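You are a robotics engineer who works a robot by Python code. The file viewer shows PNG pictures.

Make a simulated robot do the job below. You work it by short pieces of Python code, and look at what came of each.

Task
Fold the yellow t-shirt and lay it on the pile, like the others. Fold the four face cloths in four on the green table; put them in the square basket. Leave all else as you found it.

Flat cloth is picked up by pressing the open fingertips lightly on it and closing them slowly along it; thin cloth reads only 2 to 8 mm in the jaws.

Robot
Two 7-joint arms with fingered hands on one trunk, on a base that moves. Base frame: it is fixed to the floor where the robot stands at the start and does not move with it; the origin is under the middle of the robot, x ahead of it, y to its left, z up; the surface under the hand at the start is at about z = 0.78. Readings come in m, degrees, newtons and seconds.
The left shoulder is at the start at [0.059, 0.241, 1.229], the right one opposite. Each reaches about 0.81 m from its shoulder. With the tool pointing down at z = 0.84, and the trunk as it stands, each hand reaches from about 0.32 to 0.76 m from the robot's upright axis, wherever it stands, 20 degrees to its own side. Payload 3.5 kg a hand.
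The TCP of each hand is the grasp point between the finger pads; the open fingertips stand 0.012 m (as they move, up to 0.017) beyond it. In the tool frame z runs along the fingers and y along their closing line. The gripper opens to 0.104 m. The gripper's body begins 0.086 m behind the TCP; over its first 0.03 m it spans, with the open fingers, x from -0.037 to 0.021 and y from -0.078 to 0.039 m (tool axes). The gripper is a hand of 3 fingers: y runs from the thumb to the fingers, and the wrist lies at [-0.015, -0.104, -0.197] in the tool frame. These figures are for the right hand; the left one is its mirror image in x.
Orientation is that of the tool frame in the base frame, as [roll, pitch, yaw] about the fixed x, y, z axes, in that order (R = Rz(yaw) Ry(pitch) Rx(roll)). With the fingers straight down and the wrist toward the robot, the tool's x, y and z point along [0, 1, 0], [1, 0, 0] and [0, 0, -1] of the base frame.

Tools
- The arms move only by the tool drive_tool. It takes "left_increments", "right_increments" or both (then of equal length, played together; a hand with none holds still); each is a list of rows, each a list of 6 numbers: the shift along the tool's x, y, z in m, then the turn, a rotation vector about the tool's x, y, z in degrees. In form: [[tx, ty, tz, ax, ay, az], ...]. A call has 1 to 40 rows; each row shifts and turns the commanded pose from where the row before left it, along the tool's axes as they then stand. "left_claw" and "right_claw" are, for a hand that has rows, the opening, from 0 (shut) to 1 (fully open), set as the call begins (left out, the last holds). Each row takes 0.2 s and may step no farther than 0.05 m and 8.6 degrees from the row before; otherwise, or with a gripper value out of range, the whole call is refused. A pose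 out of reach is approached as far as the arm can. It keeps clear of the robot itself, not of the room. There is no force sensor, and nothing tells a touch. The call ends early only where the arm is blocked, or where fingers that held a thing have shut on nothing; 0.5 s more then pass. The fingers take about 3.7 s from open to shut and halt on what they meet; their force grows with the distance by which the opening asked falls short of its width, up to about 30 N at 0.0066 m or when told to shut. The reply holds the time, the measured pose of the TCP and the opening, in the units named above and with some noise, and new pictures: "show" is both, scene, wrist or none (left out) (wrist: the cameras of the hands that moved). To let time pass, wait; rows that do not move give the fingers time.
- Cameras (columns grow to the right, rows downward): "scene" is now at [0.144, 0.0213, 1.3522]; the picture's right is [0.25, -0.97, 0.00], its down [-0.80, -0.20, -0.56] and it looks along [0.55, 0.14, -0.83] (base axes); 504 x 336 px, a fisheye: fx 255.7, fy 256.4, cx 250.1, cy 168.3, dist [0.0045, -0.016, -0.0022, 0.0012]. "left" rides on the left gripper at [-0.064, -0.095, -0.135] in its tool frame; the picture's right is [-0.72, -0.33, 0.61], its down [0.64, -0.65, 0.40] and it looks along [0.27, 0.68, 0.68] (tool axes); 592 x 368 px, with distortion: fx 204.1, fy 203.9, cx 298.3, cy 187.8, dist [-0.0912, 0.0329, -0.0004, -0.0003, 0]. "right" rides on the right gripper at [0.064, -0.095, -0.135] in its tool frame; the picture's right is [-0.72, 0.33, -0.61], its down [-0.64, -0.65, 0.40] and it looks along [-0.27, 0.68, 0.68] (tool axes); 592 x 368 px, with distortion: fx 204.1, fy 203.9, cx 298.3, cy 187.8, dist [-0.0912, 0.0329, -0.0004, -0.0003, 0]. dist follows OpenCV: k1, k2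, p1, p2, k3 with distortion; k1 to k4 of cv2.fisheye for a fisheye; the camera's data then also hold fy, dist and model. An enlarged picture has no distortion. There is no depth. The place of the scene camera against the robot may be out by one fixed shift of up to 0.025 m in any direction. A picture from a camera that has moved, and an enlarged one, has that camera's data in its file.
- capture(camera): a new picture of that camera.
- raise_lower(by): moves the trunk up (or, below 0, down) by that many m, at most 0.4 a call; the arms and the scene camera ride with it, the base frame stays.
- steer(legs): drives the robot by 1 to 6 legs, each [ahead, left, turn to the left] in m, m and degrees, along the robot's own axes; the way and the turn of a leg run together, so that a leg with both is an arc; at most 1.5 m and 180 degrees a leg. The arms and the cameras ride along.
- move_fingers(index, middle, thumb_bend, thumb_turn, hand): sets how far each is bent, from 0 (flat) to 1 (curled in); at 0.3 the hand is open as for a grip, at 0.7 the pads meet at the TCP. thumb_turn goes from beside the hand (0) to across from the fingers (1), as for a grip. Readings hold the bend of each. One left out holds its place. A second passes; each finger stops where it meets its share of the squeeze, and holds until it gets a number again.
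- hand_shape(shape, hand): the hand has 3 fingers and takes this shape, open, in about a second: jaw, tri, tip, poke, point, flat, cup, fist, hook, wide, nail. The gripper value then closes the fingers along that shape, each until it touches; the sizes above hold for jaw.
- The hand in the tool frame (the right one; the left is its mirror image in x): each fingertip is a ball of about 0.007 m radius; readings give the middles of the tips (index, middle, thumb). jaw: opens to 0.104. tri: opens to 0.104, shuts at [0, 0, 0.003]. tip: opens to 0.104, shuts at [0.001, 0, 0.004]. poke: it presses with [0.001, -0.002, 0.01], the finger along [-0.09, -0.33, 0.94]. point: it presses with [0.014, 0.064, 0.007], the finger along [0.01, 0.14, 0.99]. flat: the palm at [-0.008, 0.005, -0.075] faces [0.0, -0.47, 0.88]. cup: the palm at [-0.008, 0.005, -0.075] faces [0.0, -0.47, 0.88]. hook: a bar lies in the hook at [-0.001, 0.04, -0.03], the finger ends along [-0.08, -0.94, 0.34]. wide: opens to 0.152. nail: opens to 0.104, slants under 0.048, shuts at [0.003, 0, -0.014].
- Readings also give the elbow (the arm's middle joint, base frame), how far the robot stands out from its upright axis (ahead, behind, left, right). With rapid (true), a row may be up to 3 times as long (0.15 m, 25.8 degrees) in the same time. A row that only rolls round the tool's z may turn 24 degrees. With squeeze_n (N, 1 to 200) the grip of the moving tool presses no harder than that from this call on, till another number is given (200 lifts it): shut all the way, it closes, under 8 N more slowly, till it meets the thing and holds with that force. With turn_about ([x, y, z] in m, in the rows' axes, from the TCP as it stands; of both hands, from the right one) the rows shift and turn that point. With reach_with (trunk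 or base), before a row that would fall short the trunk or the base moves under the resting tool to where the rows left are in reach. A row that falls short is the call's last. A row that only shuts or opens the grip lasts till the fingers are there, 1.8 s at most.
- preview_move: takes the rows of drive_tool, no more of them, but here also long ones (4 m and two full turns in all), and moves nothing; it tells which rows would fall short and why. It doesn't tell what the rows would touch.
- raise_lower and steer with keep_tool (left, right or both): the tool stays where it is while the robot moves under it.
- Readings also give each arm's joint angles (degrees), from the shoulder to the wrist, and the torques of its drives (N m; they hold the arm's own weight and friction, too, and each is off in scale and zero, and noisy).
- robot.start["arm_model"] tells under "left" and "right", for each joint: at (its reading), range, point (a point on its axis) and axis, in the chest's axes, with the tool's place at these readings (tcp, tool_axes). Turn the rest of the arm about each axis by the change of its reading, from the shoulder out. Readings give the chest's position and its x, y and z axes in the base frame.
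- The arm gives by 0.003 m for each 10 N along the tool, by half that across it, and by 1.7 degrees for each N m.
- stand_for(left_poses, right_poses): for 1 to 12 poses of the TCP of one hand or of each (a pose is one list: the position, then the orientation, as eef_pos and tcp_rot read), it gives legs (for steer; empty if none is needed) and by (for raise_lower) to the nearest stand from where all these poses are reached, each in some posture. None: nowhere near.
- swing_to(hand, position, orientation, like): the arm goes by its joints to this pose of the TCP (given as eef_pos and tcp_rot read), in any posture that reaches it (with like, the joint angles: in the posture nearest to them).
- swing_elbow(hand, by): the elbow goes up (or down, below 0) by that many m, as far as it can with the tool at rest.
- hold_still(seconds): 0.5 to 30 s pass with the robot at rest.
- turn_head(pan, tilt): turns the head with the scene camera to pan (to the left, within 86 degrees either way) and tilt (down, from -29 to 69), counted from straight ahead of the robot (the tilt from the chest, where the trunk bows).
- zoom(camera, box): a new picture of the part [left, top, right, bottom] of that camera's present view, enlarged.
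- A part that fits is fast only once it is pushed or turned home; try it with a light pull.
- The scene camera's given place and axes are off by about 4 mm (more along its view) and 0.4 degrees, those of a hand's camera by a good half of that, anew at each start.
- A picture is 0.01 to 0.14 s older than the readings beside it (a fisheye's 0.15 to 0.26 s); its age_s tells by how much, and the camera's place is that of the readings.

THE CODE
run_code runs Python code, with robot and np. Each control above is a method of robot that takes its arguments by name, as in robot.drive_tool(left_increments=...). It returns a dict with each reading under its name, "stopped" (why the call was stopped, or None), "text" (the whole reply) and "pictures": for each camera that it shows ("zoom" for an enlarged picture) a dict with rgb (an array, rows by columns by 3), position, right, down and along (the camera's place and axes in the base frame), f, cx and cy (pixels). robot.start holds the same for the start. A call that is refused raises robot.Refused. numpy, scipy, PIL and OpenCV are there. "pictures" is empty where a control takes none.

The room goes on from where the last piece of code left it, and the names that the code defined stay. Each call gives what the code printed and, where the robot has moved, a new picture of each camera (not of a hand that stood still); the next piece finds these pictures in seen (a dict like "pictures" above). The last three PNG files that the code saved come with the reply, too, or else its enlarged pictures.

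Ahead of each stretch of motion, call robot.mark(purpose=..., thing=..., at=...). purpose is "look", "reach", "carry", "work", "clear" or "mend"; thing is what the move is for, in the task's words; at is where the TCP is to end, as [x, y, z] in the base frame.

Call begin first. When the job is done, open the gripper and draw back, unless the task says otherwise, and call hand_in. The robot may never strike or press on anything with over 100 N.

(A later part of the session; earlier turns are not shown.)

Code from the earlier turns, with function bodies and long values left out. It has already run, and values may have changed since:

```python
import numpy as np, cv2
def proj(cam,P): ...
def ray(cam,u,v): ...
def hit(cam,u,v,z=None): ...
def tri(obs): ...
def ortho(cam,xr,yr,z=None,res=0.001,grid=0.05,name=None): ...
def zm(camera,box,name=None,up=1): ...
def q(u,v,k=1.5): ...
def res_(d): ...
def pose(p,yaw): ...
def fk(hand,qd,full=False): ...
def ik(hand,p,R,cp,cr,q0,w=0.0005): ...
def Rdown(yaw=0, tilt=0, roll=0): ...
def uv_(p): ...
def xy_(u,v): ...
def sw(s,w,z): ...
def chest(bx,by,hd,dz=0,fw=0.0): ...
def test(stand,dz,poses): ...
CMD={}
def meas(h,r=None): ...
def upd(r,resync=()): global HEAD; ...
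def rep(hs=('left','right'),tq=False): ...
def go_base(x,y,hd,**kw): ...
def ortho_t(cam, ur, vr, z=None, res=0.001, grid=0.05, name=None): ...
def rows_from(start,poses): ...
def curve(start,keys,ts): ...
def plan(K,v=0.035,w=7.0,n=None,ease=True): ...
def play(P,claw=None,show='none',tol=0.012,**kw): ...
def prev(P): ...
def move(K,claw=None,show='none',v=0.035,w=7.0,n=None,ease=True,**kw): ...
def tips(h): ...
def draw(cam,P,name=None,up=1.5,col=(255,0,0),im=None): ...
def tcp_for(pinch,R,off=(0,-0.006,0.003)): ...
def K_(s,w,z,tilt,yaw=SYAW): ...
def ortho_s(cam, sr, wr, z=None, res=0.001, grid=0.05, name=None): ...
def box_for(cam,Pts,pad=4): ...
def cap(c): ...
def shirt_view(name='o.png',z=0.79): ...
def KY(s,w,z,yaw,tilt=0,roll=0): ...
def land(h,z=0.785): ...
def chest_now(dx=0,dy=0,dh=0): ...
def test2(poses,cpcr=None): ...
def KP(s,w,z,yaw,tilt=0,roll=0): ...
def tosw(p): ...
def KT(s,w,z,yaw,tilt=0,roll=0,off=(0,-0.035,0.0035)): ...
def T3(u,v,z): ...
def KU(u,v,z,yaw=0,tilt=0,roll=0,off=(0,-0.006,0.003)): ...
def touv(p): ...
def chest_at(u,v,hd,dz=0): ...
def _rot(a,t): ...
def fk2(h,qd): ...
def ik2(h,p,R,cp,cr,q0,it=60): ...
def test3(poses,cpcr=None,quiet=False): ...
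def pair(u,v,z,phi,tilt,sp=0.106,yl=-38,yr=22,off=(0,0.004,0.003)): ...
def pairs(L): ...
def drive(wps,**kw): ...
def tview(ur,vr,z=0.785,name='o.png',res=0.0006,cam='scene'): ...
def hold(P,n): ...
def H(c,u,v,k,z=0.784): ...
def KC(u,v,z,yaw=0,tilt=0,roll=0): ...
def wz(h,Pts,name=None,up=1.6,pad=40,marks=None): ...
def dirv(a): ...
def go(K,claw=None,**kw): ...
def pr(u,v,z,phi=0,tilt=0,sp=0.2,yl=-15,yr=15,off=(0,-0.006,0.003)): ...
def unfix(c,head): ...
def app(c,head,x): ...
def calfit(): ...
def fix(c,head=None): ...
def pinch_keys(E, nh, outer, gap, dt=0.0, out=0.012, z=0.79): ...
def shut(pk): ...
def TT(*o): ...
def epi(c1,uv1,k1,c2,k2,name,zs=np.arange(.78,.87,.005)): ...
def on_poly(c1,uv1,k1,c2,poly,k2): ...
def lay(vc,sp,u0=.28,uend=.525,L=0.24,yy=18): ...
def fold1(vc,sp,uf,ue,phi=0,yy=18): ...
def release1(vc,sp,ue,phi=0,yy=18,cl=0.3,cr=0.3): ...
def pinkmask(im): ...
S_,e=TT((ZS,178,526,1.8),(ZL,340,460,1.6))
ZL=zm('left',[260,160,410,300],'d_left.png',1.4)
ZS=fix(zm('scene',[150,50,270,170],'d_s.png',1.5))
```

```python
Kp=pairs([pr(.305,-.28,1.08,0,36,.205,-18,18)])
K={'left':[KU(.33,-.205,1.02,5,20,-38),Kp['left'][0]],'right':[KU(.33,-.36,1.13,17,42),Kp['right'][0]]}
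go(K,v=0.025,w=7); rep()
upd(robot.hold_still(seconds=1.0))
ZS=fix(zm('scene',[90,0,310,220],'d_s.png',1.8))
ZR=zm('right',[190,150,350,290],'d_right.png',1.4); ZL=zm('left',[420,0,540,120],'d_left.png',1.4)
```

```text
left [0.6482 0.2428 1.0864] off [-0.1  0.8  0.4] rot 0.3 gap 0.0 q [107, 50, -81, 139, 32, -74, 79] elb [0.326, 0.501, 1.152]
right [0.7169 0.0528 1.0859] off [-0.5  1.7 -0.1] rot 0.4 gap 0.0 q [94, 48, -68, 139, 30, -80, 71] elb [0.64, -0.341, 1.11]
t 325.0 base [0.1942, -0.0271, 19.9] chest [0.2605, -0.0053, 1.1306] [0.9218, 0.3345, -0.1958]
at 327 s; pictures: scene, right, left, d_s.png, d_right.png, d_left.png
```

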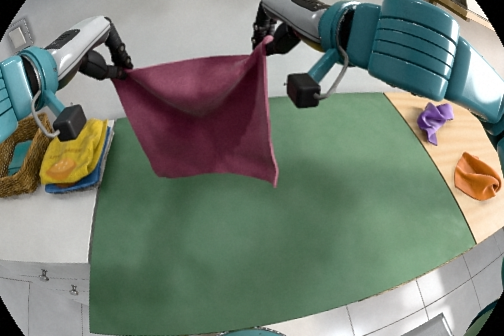

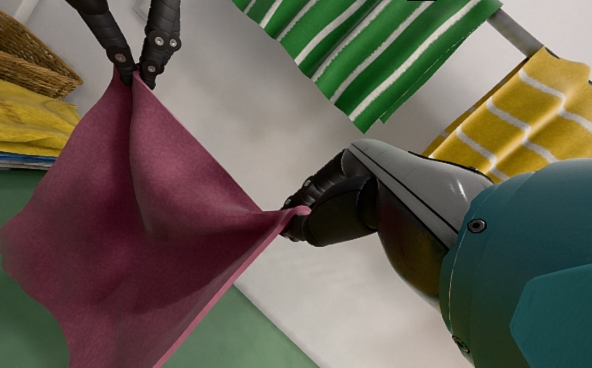

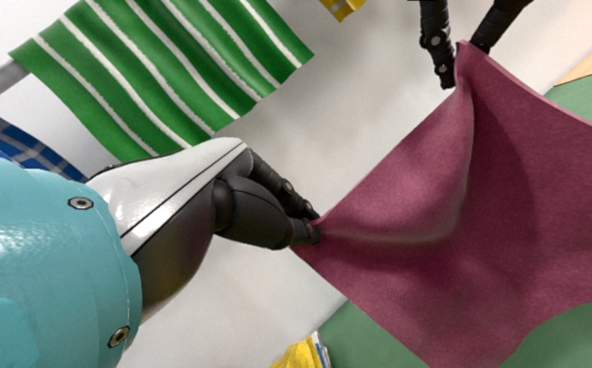

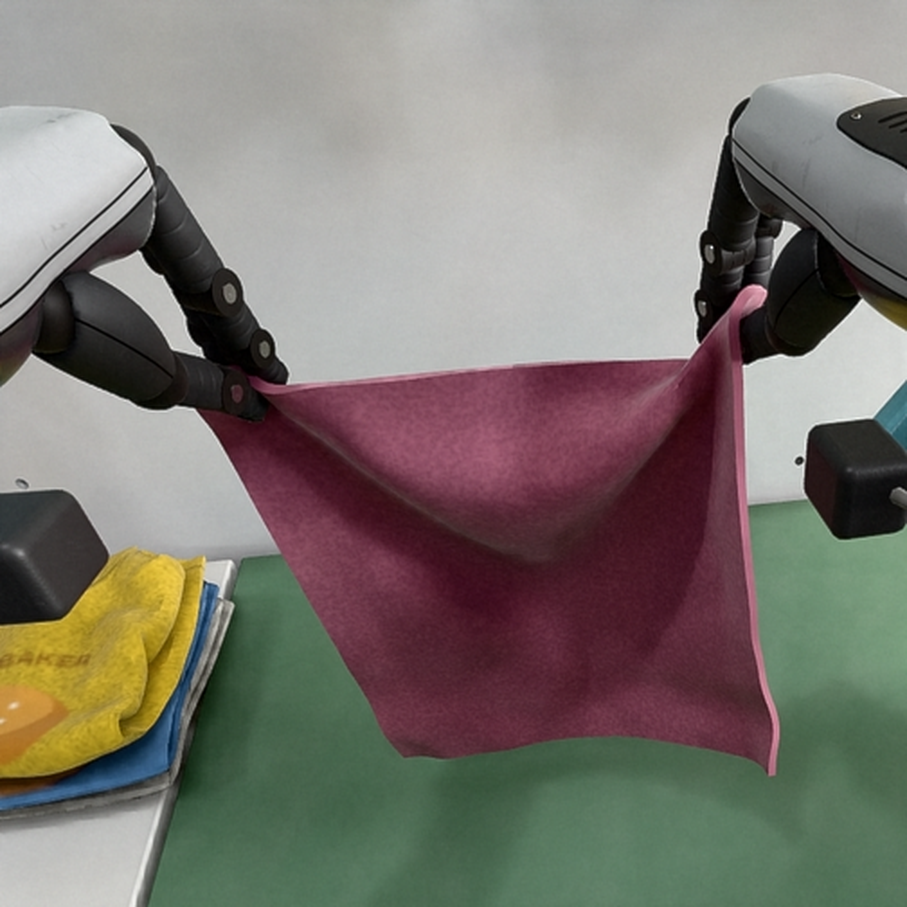

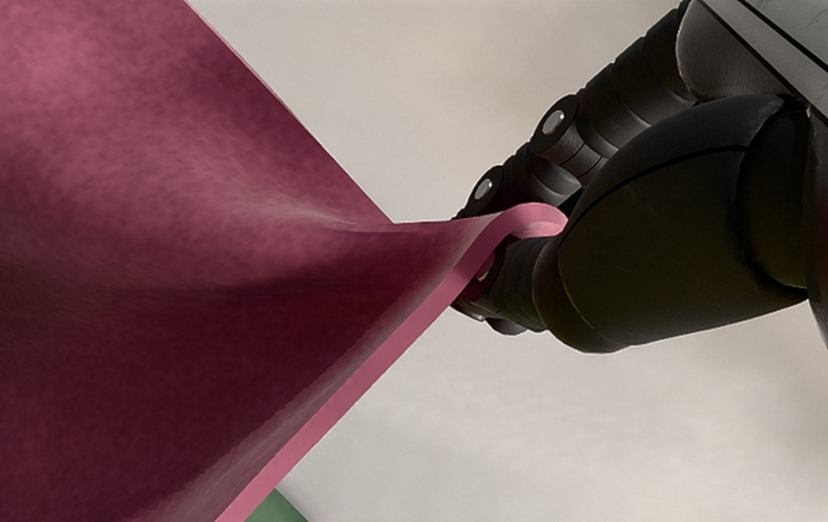

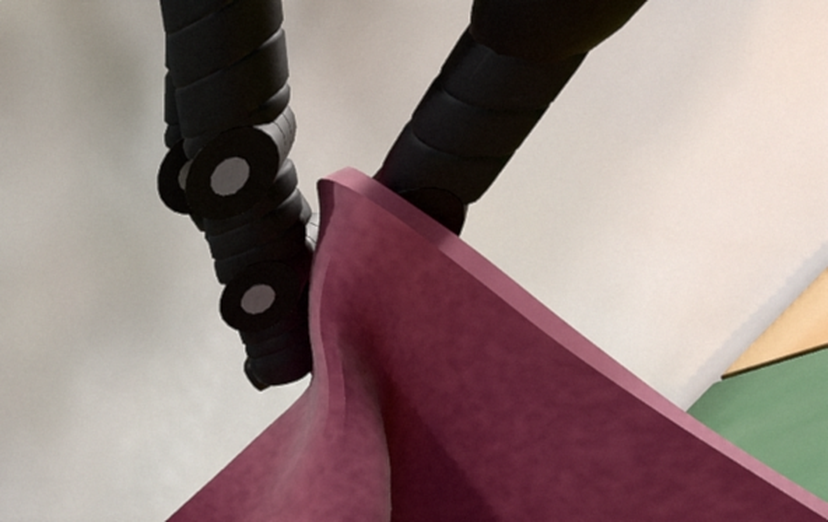

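```python
import inspect
s=cap('scene'); l=cap('left'); r=cap('right')
from PIL import Image
Image.fromarray(s['rgb']).resize((1008,672)).save('s.png')
Image.fromarray(l['rgb']).resize((1184,736)).save('l.png')
Image.fromarray(r['rgb']).resize((1184,736)).save('r.png')
```

```text
at 329 s; pictures: s.png, l.png, r.png
```

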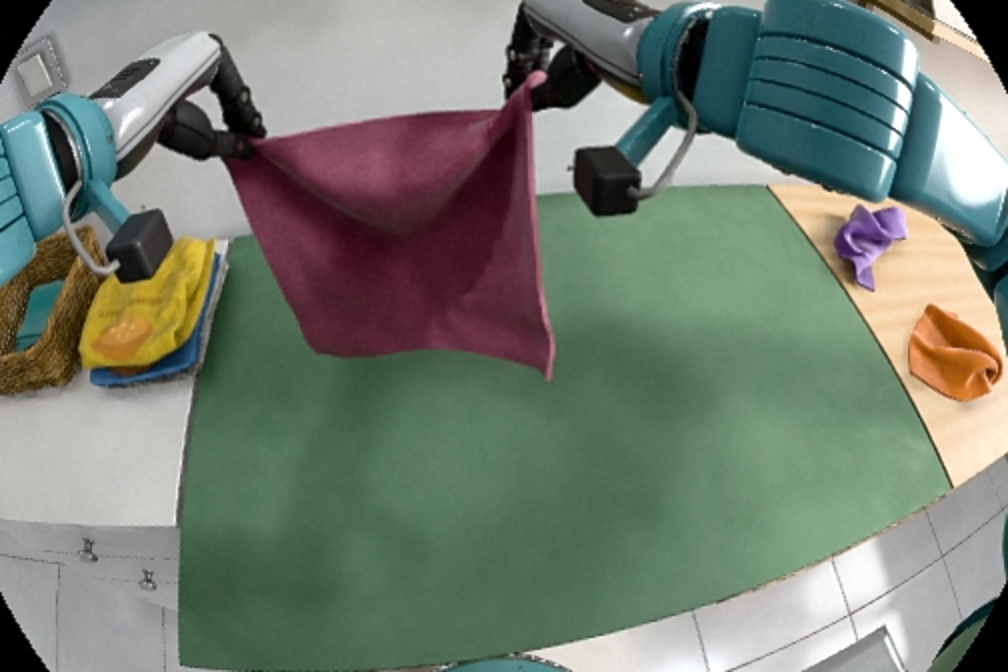

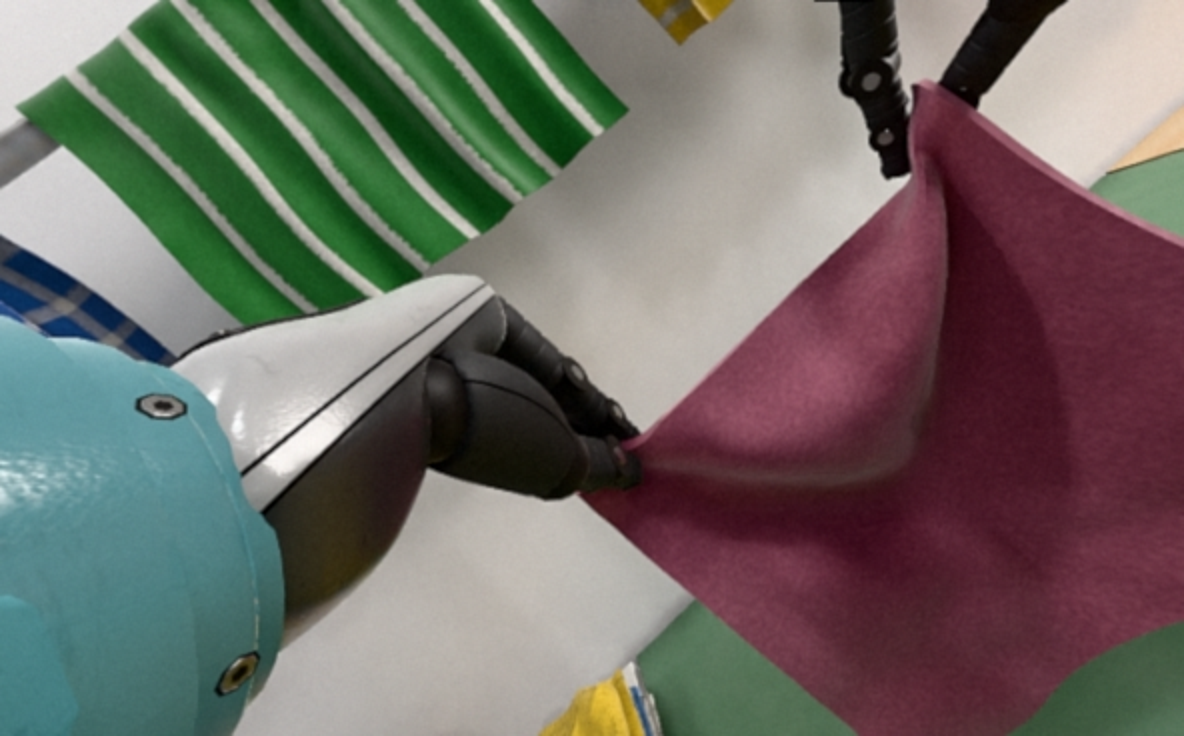

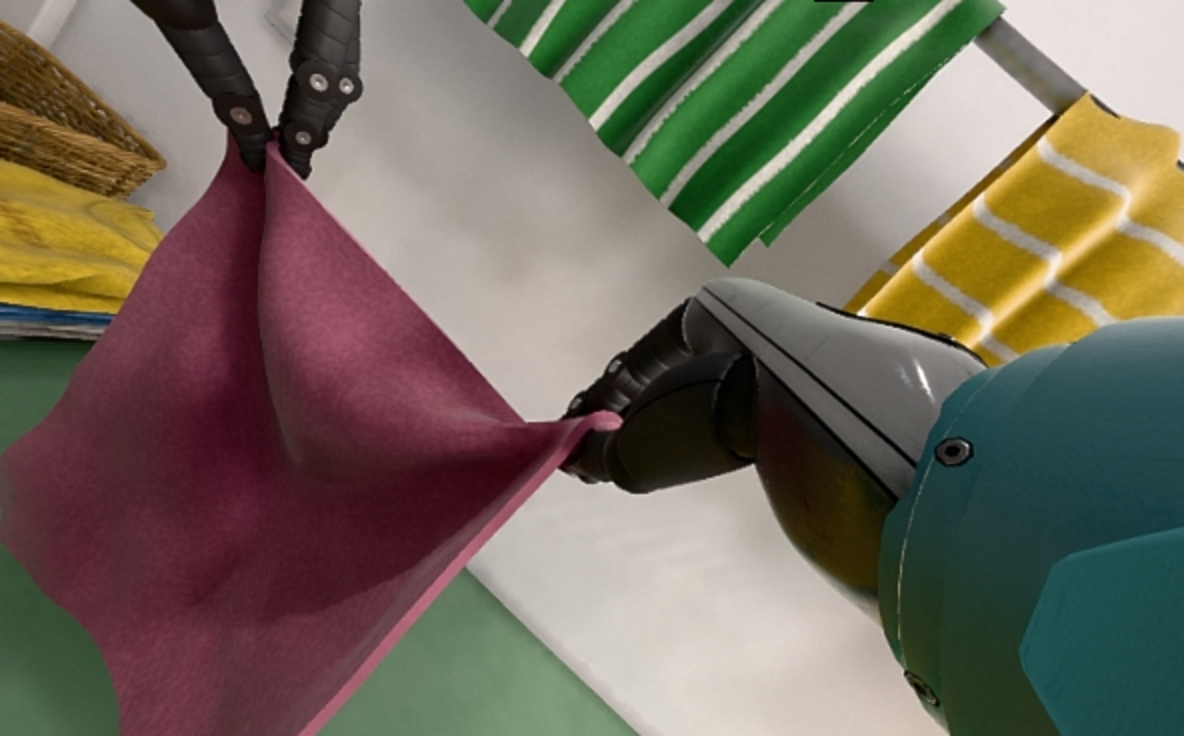

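```python
pR=CMD['right'][0]
s=cap('scene')
zs=fix(zm('scene',box_for(s,[pR+[0,0,.04],pR+[0,0,-.1],pR+[0,.06,0],pR+[0,-.06,0]],10),'a.png',2))
zl=wz('left',[pR+[0,0,.04],pR+[0,0,-.1],pR+[0,.06,0],pR+[0,-.06,0]],'b.png',up=1.6,pad=10,marks=tips('right'))
zr=wz('right',[pR+[0,0,.02],pR+[0,0,-.04],pR+[0,.03,0],pR+[0,-.03,0]],'c.png',up=1.6,pad=20,marks=tips('right'))
rep()
```

```text
left [0.6483 0.2426 1.0862] off [0.  0.6 0.2] rot 0.2 gap 0.0 q [107, 50, -81, 139, 32, -74, 79] elb [0.326, 0.5, 1.151]
right [0.7169 0.0528 1.0859] off [-0.5  1.7 -0.1] rot 0.4 gap 0.0 q [94, 48, -68, 139, 30, -80, 71] elb [0.64, -0.341, 1.11]
t 326.1 base [0.1942, -0.0271, 19.9] chest [0.2605, -0.0053, 1.1306] [0.9219, 0.3345, -0.1958]
at 329 s; pictures: a.png, b.png, c.png
```

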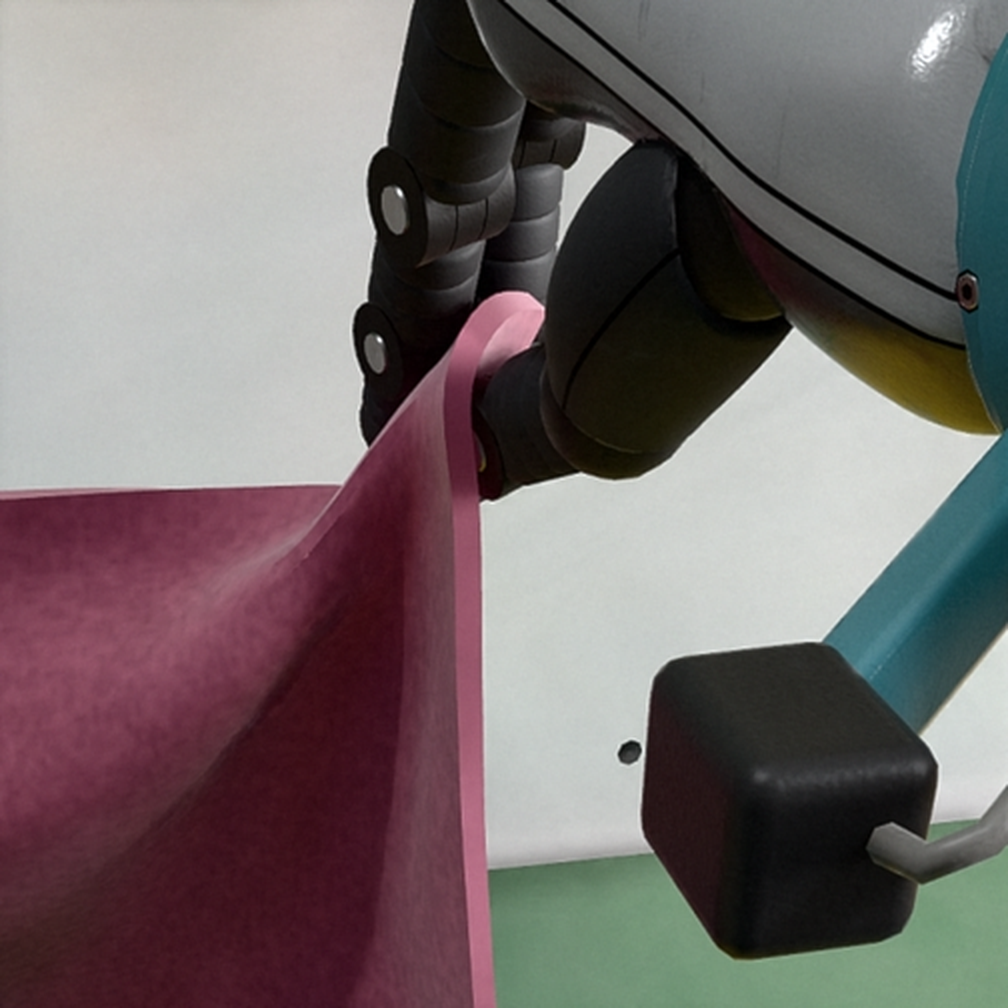

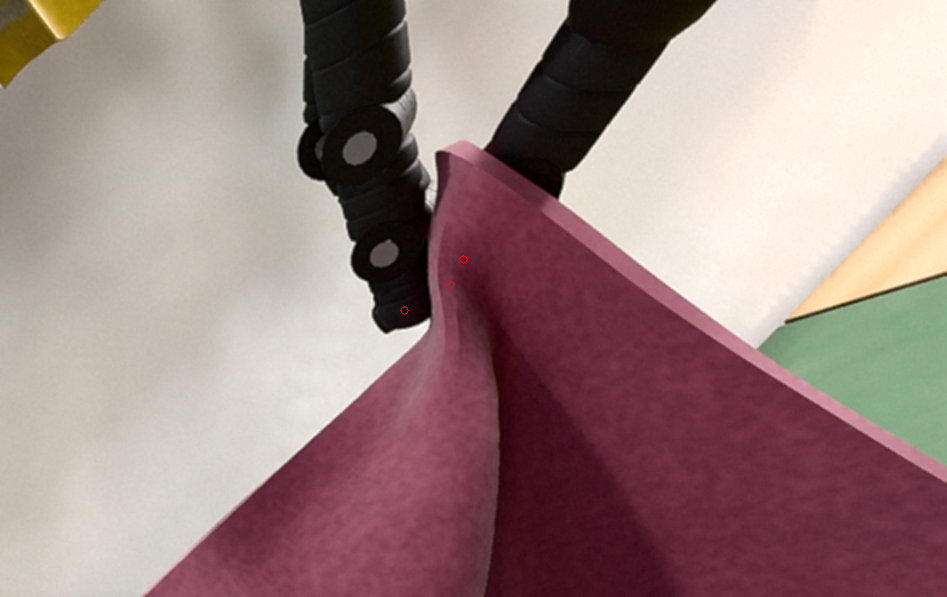

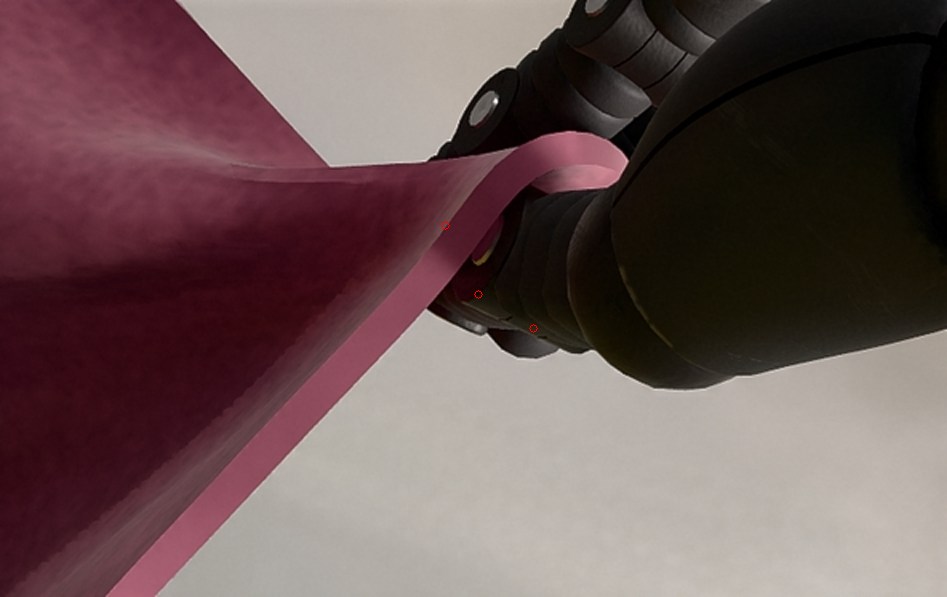

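```python
vc=-.28; sp=.205; zt=0.782+.24; u0=.24
K=pairs([pr(.27,vc,1.06,0,33,sp,-18,32),pr(u0,vc,zt+.016,0,30,sp,-18,45),pr(u0+.006,vc,zt-.004,0,27,sp,-18,52),pr(u0+.04,vc,zt-.027,0,22,sp,-18,58),pr(u0+.11,vc,zt-.085,0,14,sp,-18,62),pr(u0+.19,vc,.865,0,10,sp,-18,65),pr(.485,vc,.825,0,10,sp,-18,65)])
P=plan(K,v=0.024); N=len(P['left']); print(N)
print(robot.preview_move(**{h+'_increments':rows_from(CMD[h],P[h][:40]) for h in P})['text'][:500])
```

```text
20
left hand would fall short: row 3, 4, 5 (row 3: joint 4 at its end (1 is at the shoulder); short by 0.013 m and 1.0 degrees; another posture of the arm reaches the last pose; with reach_with the robot looks for a place from which the rows are in reach)
left fingertips at the last pose, as now bent (base frame): [[0.823, 0.298, 0.826], [0.822, 0.315, 0.826], [0.813, 0.305, 0.825]]
right fingertips at the last pose, as now bent (base frame): [[0.878, 0.123, 0.825], [0.895, 0.114, 0.827], [0.886, 0
at 329 s; pictures: scene
```

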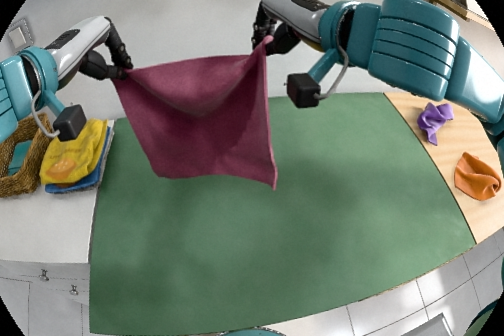

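```python
for u0,t0 in [(.25,22),(.255,24),(.26,26),(.265,26)]:
    K=pairs([pr(.28,vc,1.06,0,t0+6,sp,-18,32),pr(u0,vc,zt+.016,0,t0,sp,-18,45),pr(u0+.006,vc,zt-.004,0,t0-3,sp,-18,52),pr(u0+.04,vc,zt-.027,0,t0-6,sp,-18,58),pr(u0+.11,vc,zt-.085,0,13,sp,-18,62),pr(u0+.19,vc,.865,0,10,sp,-18,65),pr(u0+.245,vc,.825,0,10,sp,-18,65)])
    P=plan(K,v=0.024)
    t=robot.preview_move(**{h+'_increments':rows_from(CMD[h],P[h][:40]) for h in P})['text']
    print(u0,t0,t[:200])
    if 'every row is in reach' in t and 'short' not in t: break
else: raise RuntimeError
robot.mark(purpose='mend',thing='pink face cloth',at=[float(x) for x in K['right'][-1][0]])
go(K,v=0.024); rep()
zc=tview((.18,.60),(-.48,-.08))
```

```text
0.25 22 right hand would fall short: row 20 (row 20: the arm is stretched; short by 0.004 m and 0.0 degrees; the last pose is in reach with the trunk moved by -0.1 m; with reach_with the robot looks for a pla
0.255 24 right hand would fall short: row 20 (row 20: the arm is stretched; short by 0.009 m and 0.0 degrees; the last pose is in reach with the trunk moved by -0.1 m; with reach_with the robot looks for a pla
0.26 26 right hand would fall short: row 19, 20 (row 19: the arm is stretched; short by 0.004 m and 0.0 degrees; the last pose is in reach with the trunk moved by -0.15 m; with reach_with the robot looks for 
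0.265 26 right hand would fall short: row 19, 20 (row 19: the arm is stretched; short by 0.01 m and 0.0 degrees; the last pose is in reach with the trunk moved by -0.15 m; with reach_with the robot looks for a
Traceback (most recent call last):
  File "code118", line 7, in <module>
    else: raise RuntimeError
          ^^^^^^^^^^^^^^^^^^
RuntimeError
at 329 s; pictures: scene
```

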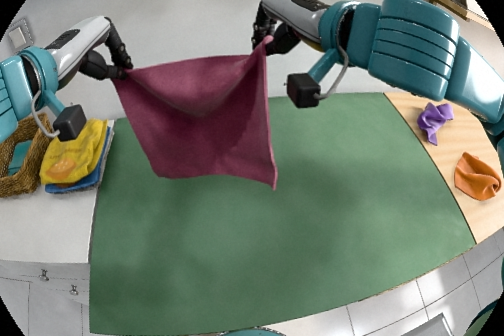

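```python
u0,t0=.25,22
K=pairs([pr(.28,vc,1.06,0,t0+6,sp,-18,32),pr(u0,vc,zt+.016,0,t0,sp,-18,45),pr(u0+.006,vc,zt-.004,0,t0-3,sp,-18,52),pr(u0+.04,vc,zt-.027,0,t0-6,sp,-18,58),pr(u0+.11,vc,zt-.085,0,13,sp,-18,62),pr(u0+.19,vc,.865,0,10,sp,-18,65),pr(u0+.245,vc,.822,0,10,sp,-18,65)])
K['right'][-2]=KU(u0+.19,vc-sp/2,.865,65,10,-6); K['right'][-1]=KU(u0+.245,vc-sp/2,.822,65,10,-10)
print(touv(K['right'][-1][0]+K['right'][-1][1][:,2]*0.1)-touv(K['right'][-1][0]))
robot.mark(purpose='mend',thing='pink face cloth',at=[float(x) for x in K['right'][-1][0]])
go(K,v=0.024); rep()
zc=tview((.18,.60),(-.48,-.08))
```

```text
[[ 0.022  0.008 -0.097]]
left [0.8291 0.3074 0.8267] off [-0.1  0.6  0.7] rot 0.2 gap 0.0 q [89, 22, -94, 66, 51, -38, 45] elb [0.433, 0.407, 1.064]
right [0.8936 0.1208 0.8269] off [0.2 1.5 1. ] rot 0.0 gap 0.0 q [82, 17, -70, 43, 99, -47, -60] elb [0.647, -0.186, 1.036]
t 333.4 base [0.1942, -0.0271, 19.9] chest [0.2603, -0.0054, 1.1307] [0.9219, 0.3345, -0.1955]
at 333 s; pictures: scene, right, left, o.png
```

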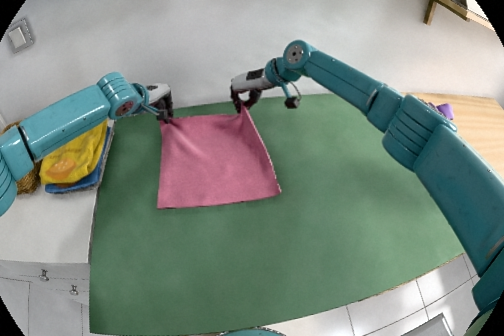

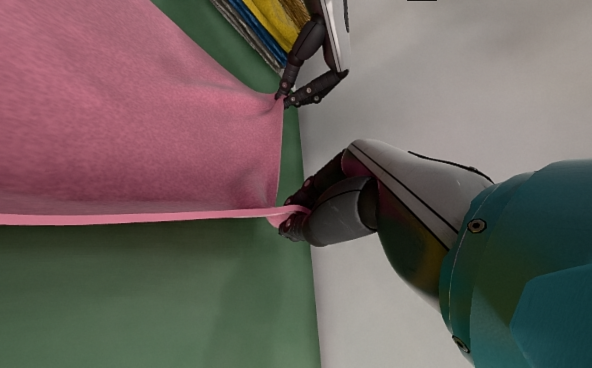

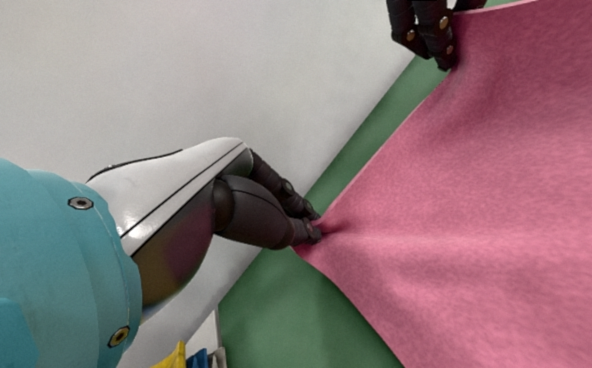

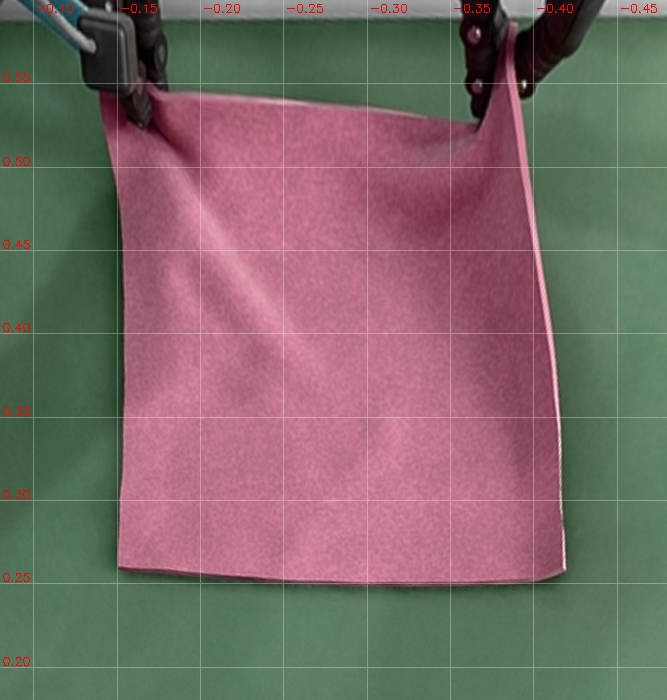

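```python
robot.mark(purpose='mend',thing='pink face cloth',at=[float(x) for x in T3(.50,-.40,.84)])
go({'right':[KU(.497,-.388,.806,65,14,-10),KU(.497,-.408,.806,62,18,-10),KU(.497,-.428,.825,52,16,-8),KU(.497,-.415,.85,30,8,-3),KU(.497,-.402,.845,12,4,0)]},v=0.012,w=7,claw={'right':0.36}); rep(('right',))
zc=tview((.18,.60),(-.48,-.08))
zr=wz('right',[T3(.56,-.45,.78),T3(.45,-.45,.78),T3(.45,-.34,.78),T3(.56,-.34,.78)],'c.png',up=1.4,pad=10)
```

```text
right [0.9075 0.1011 0.8492] off [0.4 1.9 0.8] rot 0.2 gap 0.0384 q [90, 21, -87, 62, 56, -50, 40] elb [0.658, -0.203, 1.071]
t 336.7 base [0.1942, -0.0271, 19.9] chest [0.2605, -0.0052, 1.1304] [0.9218, 0.3344, -0.196]
at 337 s; pictures: scene, right, o.png, c.png
```

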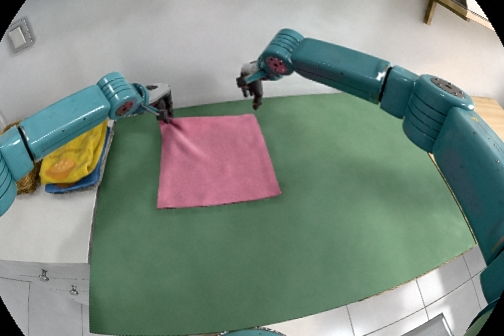

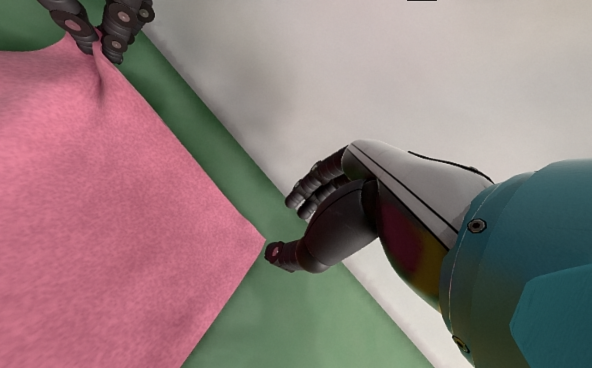

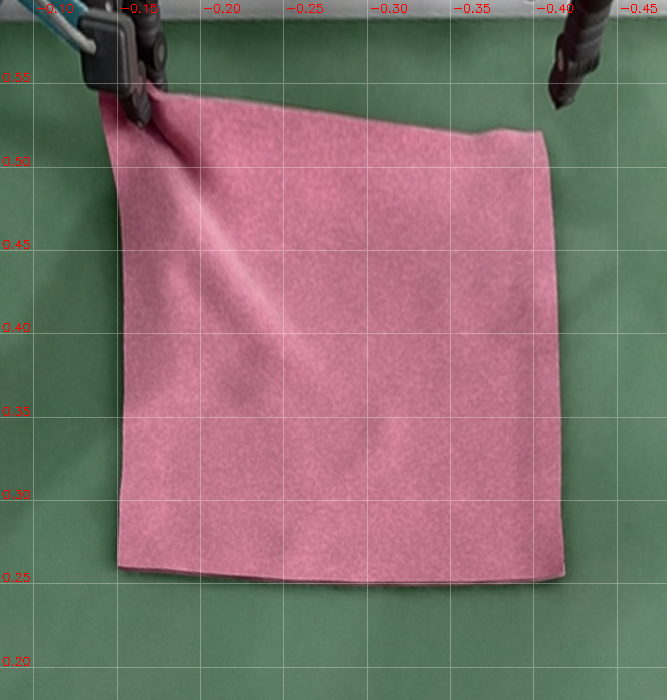

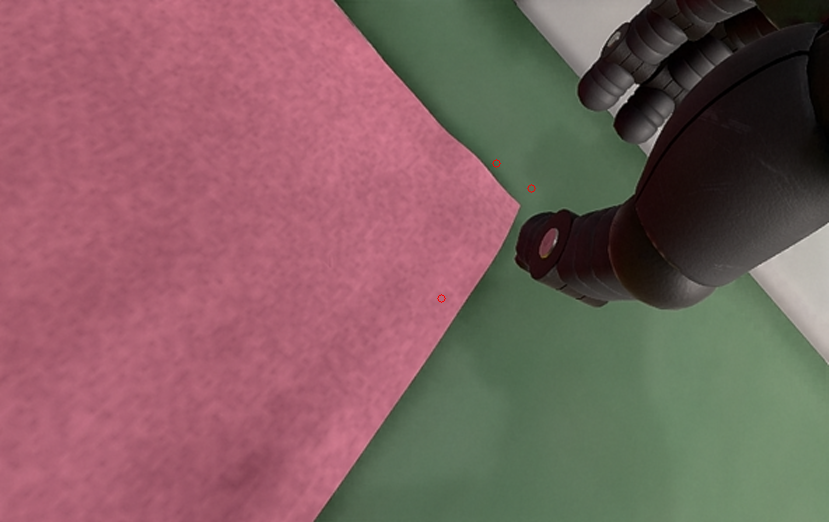

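```python
c1=H(zr,520,206,1.4,0.786); print(c1,H(zr,440,130,1.4,0.786),H(zr,470,300,1.4,0.786))
E=np.array([(c1[0]+.520)/2,(c1[1]-.405)/2+0.019]); print(E)
pk=pinch_keys(E,4,'f',0.0384,2,z=0.7897)
robot.mark(purpose='mend',thing='pink face cloth',at=[float(x) for x in pk['down'][1][0]])
go({'right':pk['down']},v=0.016); rep(('right',)); print(touv(tips('right')))
zr=wz('right',[T3(.56,-.45,.78),T3(.45,-.45,.78),T3(.45,-.34,.78),T3(.56,-.34,.78)],'c.png',up=1.4,pad=10)
```

```text
[ 0.521 -0.405  0.786] [ 0.518 -0.364  0.786] [ 0.483 -0.412  0.786]
[ 0.5205 -0.386 ]
right [0.9059 0.115  0.7928] off [0.1 1.5 3.1] rot 0.2 gap 0.0386 q [86, 9, -86, 44, 56, -51, 41] elb [0.642, -0.145, 1.048]
t 338.3 base [0.1942, -0.0271, 19.9] chest [0.2598, -0.0055, 1.1306] [0.922, 0.3345, -0.1952]
[[ 0.533 -0.378  0.789]
 [ 0.534 -0.395  0.788]
 [ 0.48  -0.387  0.79 ]]
at 338 s; pictures: scene, right, c.png
```

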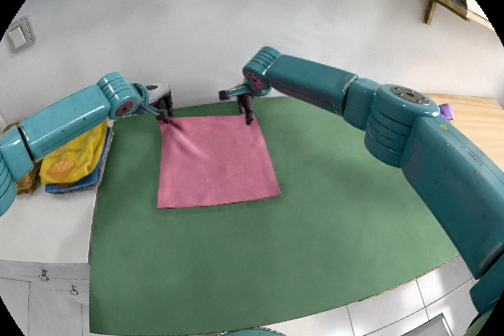

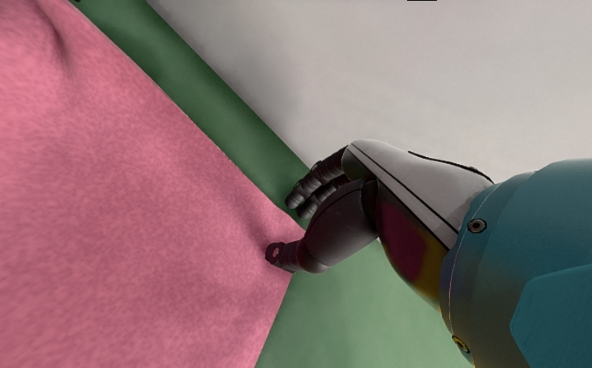

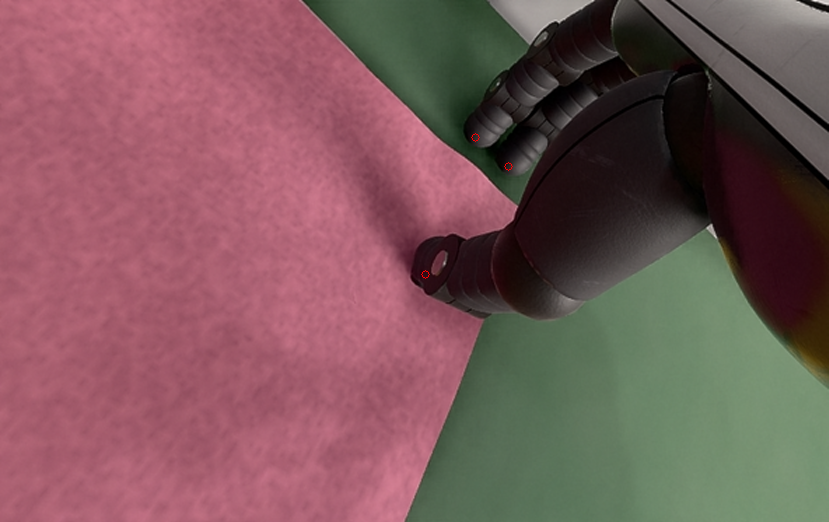

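```python
shut({'right':pk}); rep(('right',))
robot.mark(purpose='work',thing='pink face cloth',at=[float(x) for x in T3(.49,-.385,.83)])
go({'right':[KU(.492,-.387,.828,16,8)]},v=0.02)
rep()
zc=tview((.18,.60),(-.48,-.08))
zr=wz('right',[T3(.56,-.45,.8),T3(.43,-.45,.8),T3(.43,-.32,.8),T3(.56,-.32,.85)],'c.png',up=1.4,pad=10)
```

```text
right [0.8967 0.1122 0.7933] off [-0.3  2.6  3.6] rot 0.2 gap 0.0027 q [86, 12, -87, 50, 54, -52, 45] elb [0.646, -0.16, 1.047]
t 340.4 base [0.1941, -0.0271, 19.9] chest [0.2599, -0.0055, 1.1305] [0.9219, 0.3344, -0.1954]
left [0.829  0.3075 0.8269] off [-0.2  0.7  0.9] rot 0.2 gap 0.0 q [89, 22, -94, 66, 51, -39, 46] elb [0.433, 0.407, 1.064]
right [0.8976 0.1129 0.8331] off [0.8 1.1 1.3] rot 0.4 gap 0.0 q [88, 23, -89, 67, 50, -44, 44] elb [0.656, -0.213, 1.06]
t 341.6 base [0.1942, -0.0271, 19.9] chest [0.2605, -0.0054, 1.1302] [0.9218, 0.3345, -0.1961]
at 342 s; pictures: scene, right, o.png, c.png
```

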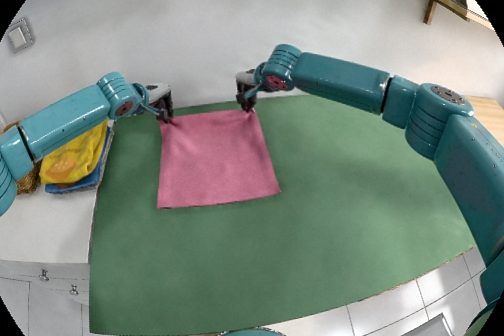

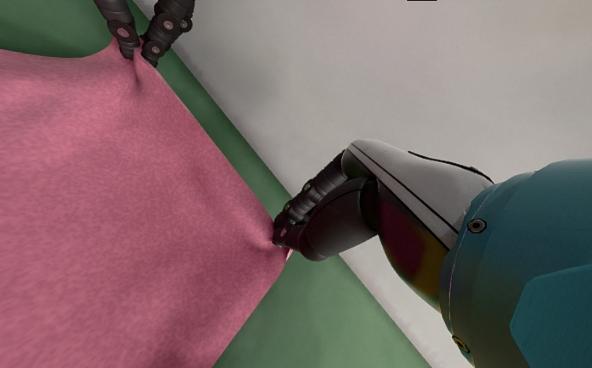

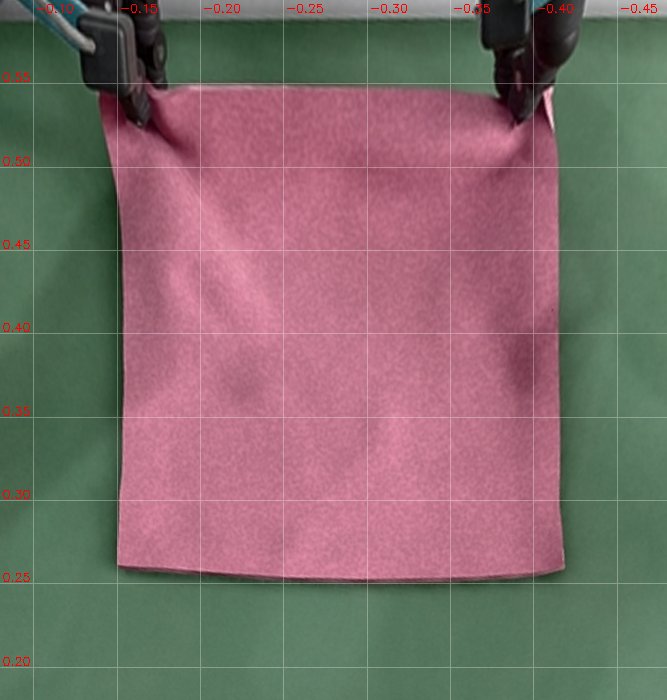

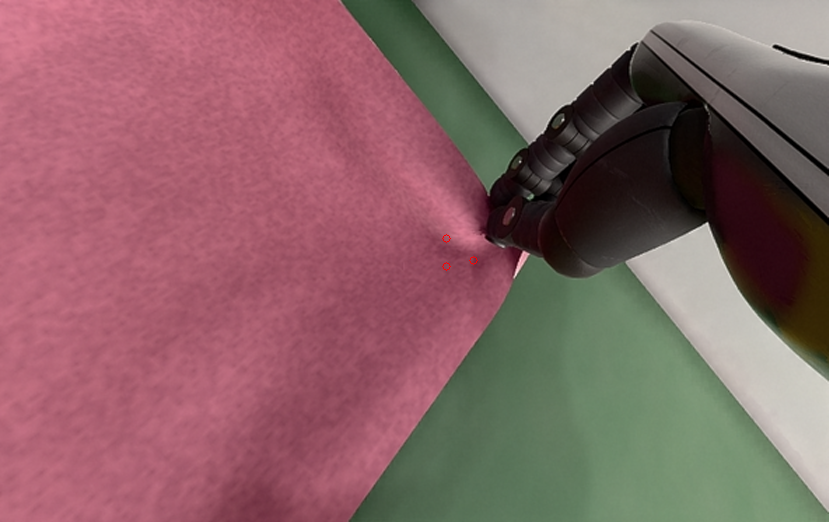

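```python
vc,sp,ue=-.2845,.214,.273
K=fold1(vc,sp,.495,ue)
robot.mark(purpose='work',thing='pink face cloth',at=[float(x) for x in K['right'][-1][0]])
go(K,v=0.024); rep()
zc=tview((.18,.50),(-.48,-.08))
```

```text
left [0.6179 0.2315 0.8089] off [-0.8  0.4  0.2] rot 0.1 gap 0.0 q [65, 47, -97, 128, -21, -66, 91] elb [0.297, 0.479, 0.991]
right [0.6907 0.0333 0.8091] off [-0.1  1.3  0.4] rot 0.4 gap 0.0 q [60, 49, -91, 128, -21, -64, 88] elb [0.586, -0.367, 0.981]
t 344.9 base [0.1942, -0.0271, 19.9] chest [0.2605, -0.0053, 1.1304] [0.9218, 0.3345, -0.1959]
at 345 s; pictures: scene, right, left, o.png
```

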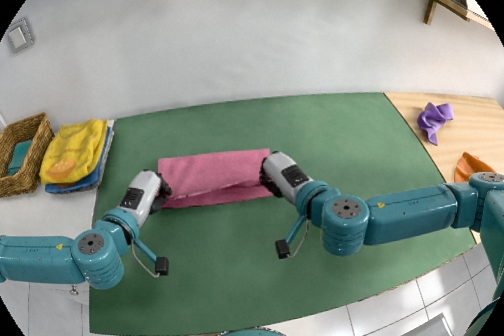

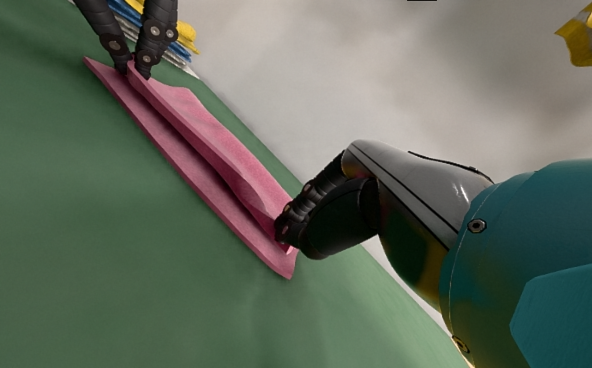

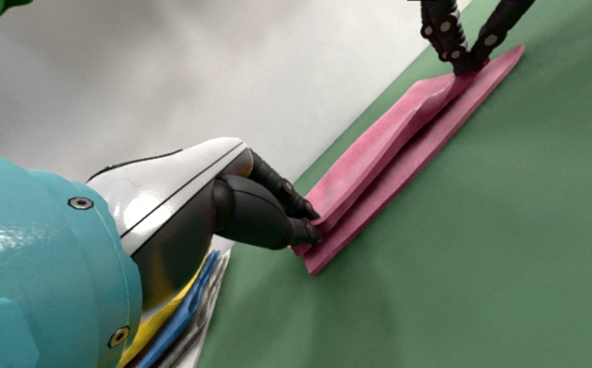

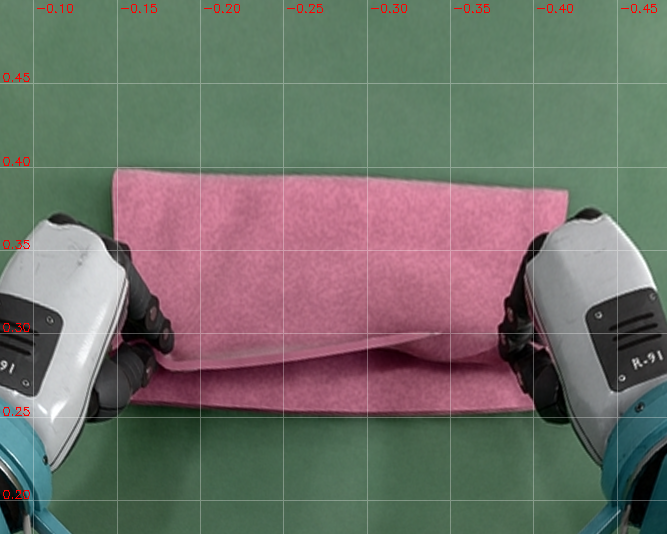

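```python
phi=np.degrees(np.arctan2(.012,sp)); ue2=ue-.006
K=pairs([pr(ue2,vc,.802,phi,31,sp,-18,18)]); print(touv(K['left'][0][0]),touv(K['right'][0][0]))
go(K,v=0.012,ease=False)
robot.mark(purpose='clear',thing='pink face cloth',at=[float(x) for x in T3(ue2-.03,vc-sp/2,.85)])
release1(vc,sp,ue2,phi); rep()
zc=tview((.18,.50),(-.48,-.08))
```

```text
[[ 0.264 -0.179  0.808]] [[ 0.276 -0.39   0.808]]
left [0.5758 0.222  0.8555] off [-0.3  1.1  0.3] rot 0.1 gap 0.0329 q [69, 48, -94, 142, -5, -82, 85] elb [0.305, 0.484, 1.007]
right [0.6631 0.0184 0.8552] off [0.1 1.1 0. ] rot 0.2 gap 0.0308 q [69, 54, -90, 140, -2, -68, 80] elb [0.597, -0.381, 1.019]
t 348.1 base [0.1942, -0.0271, 19.9] chest [0.2606, -0.0052, 1.1303] [0.9218, 0.3344, -0.1961]
at 348 s; pictures: scene, right, left, o.png
```

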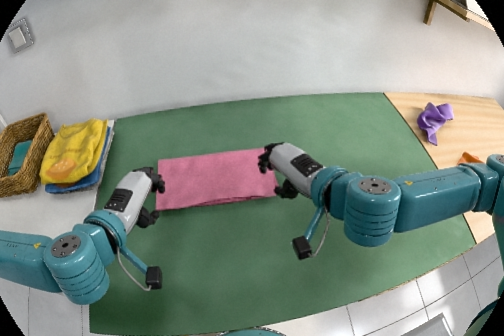

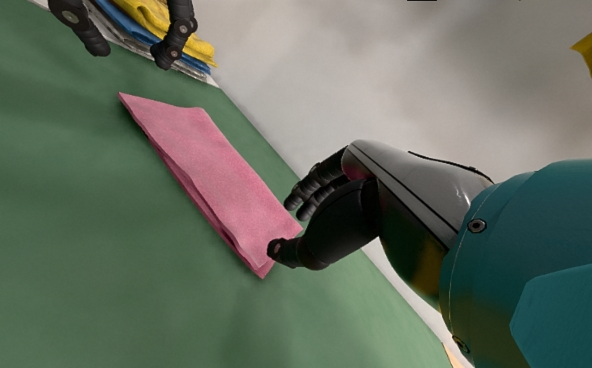

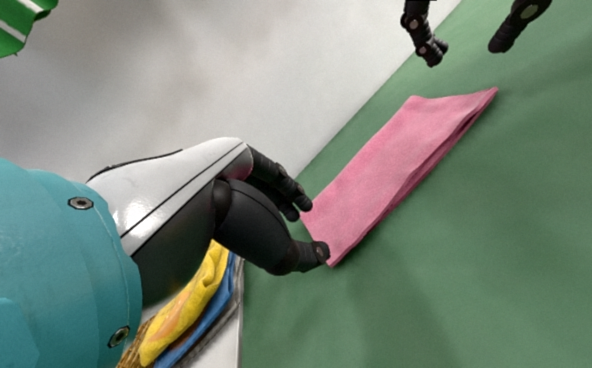

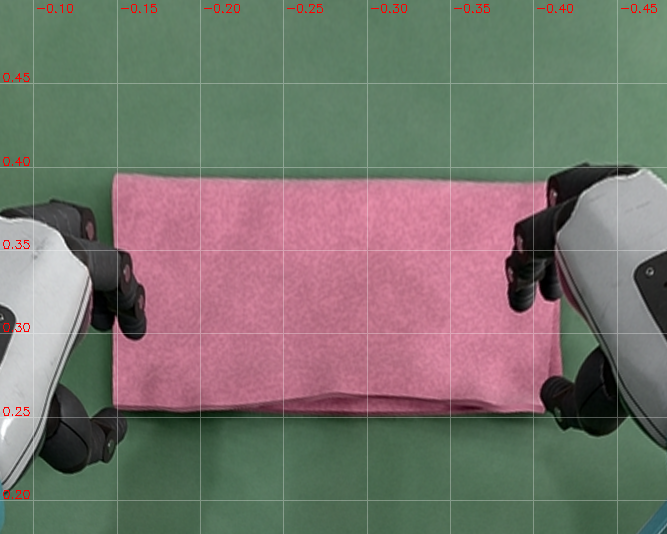

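```python
E=np.array([.3255,-.1485]); pk=pinch_keys(E,90,'f',0.040,2)
K={'right':[KC(.28,-.32,.875,42,14),KC(.32,-.20,.85,80,2),KC(*pk['c'],.812,90,-2)],
   'left':[KC(.235,-.07,.90,-14,24),KC(.235,.02,.97,-8,24),KC(.235,.05,1.0,-5,24)]}
robot.mark(purpose='reach',thing='pink face cloth',at=[float(x) for x in pk['down'][1][0]])
go(K,claw={'right':0.385},v=0.035); rep()
zr=wz('right',[T3(.25,-.12,.78),T3(.40,-.12,.78),T3(.40,-.22,.78),T3(.25,-.22,.78)],'c.png',up=1.4,pad=10)
zc=tview((.18,.50),(-.48,-.08))
```

```text
13 left hand would fall short: row 2, 3, 4, 5, 6, 7, 8, 9, 10, 11, 12, 13 (row 2: joint 4 at its end (1 is at the shoulder); short by 0.028 m and 0.0 degrees; the last pose is in reach with the trunk moved by 0.05 m; with reach_with the robot looks for a place from which the rows are in reach)
left 
Traceback (most recent call last):
  File "code125", line 5, in <module>
    go(K,claw={'right':0.385},v=0.035); rep()
    ~~^^^^^^^^^^^^^^^^^^^^^^^^^^^^^^^^
  File "code53", line 9, in go
    if 'every row is in reach' not in t: print(N,t.split('fingertips')[0]); raise RuntimeError('preview')
                                                                            ^^^^^^^^^^^^^^^^^^^^^^^^^^^^^
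RuntimeError: preview
at 348 s; pictures: scene
```

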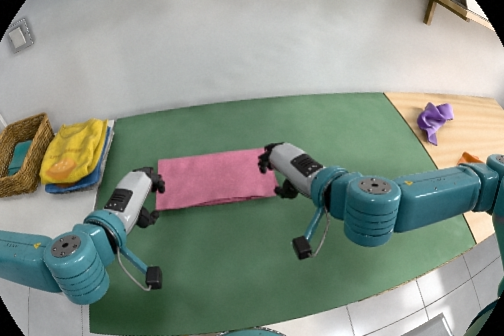

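```python
K['left']=[KC(.262,-.10,.905,-16,18),KC(.28,-.01,.975,-14,16),KC(.28,.03,1.0,-12,16)]
go(K,claw={'right':0.385},v=0.035); rep()
zr=wz('right',[T3(.25,-.12,.78),T3(.40,-.12,.78),T3(.40,-.22,.78),T3(.25,-.22,.78)],'c.png',up=1.4,pad=10)
zc=tview((.18,.50),(-.48,-.08))
```

```text
left [0.5509 0.4291 1.0003] off [-0.2  0.6  0.3] rot 0.3 gap 0.0329 q [94, 87, -74, 134, 61, -54, 45] elb [0.136, 0.524, 1.128]
right [0.6599 0.2634 0.8123] off [0.2 1.3 0.3] rot 0.3 gap 0.0382 q [89, -2, -94, 55, 104, -52, -41] elb [0.622, -0.086, 1.062]
t 351.3 base [0.1942, -0.0271, 19.9] chest [0.2607, -0.0055, 1.1302] [0.9218, 0.3344, -0.1962]
at 351 s; pictures: scene, right, left, c.png, o.png
```

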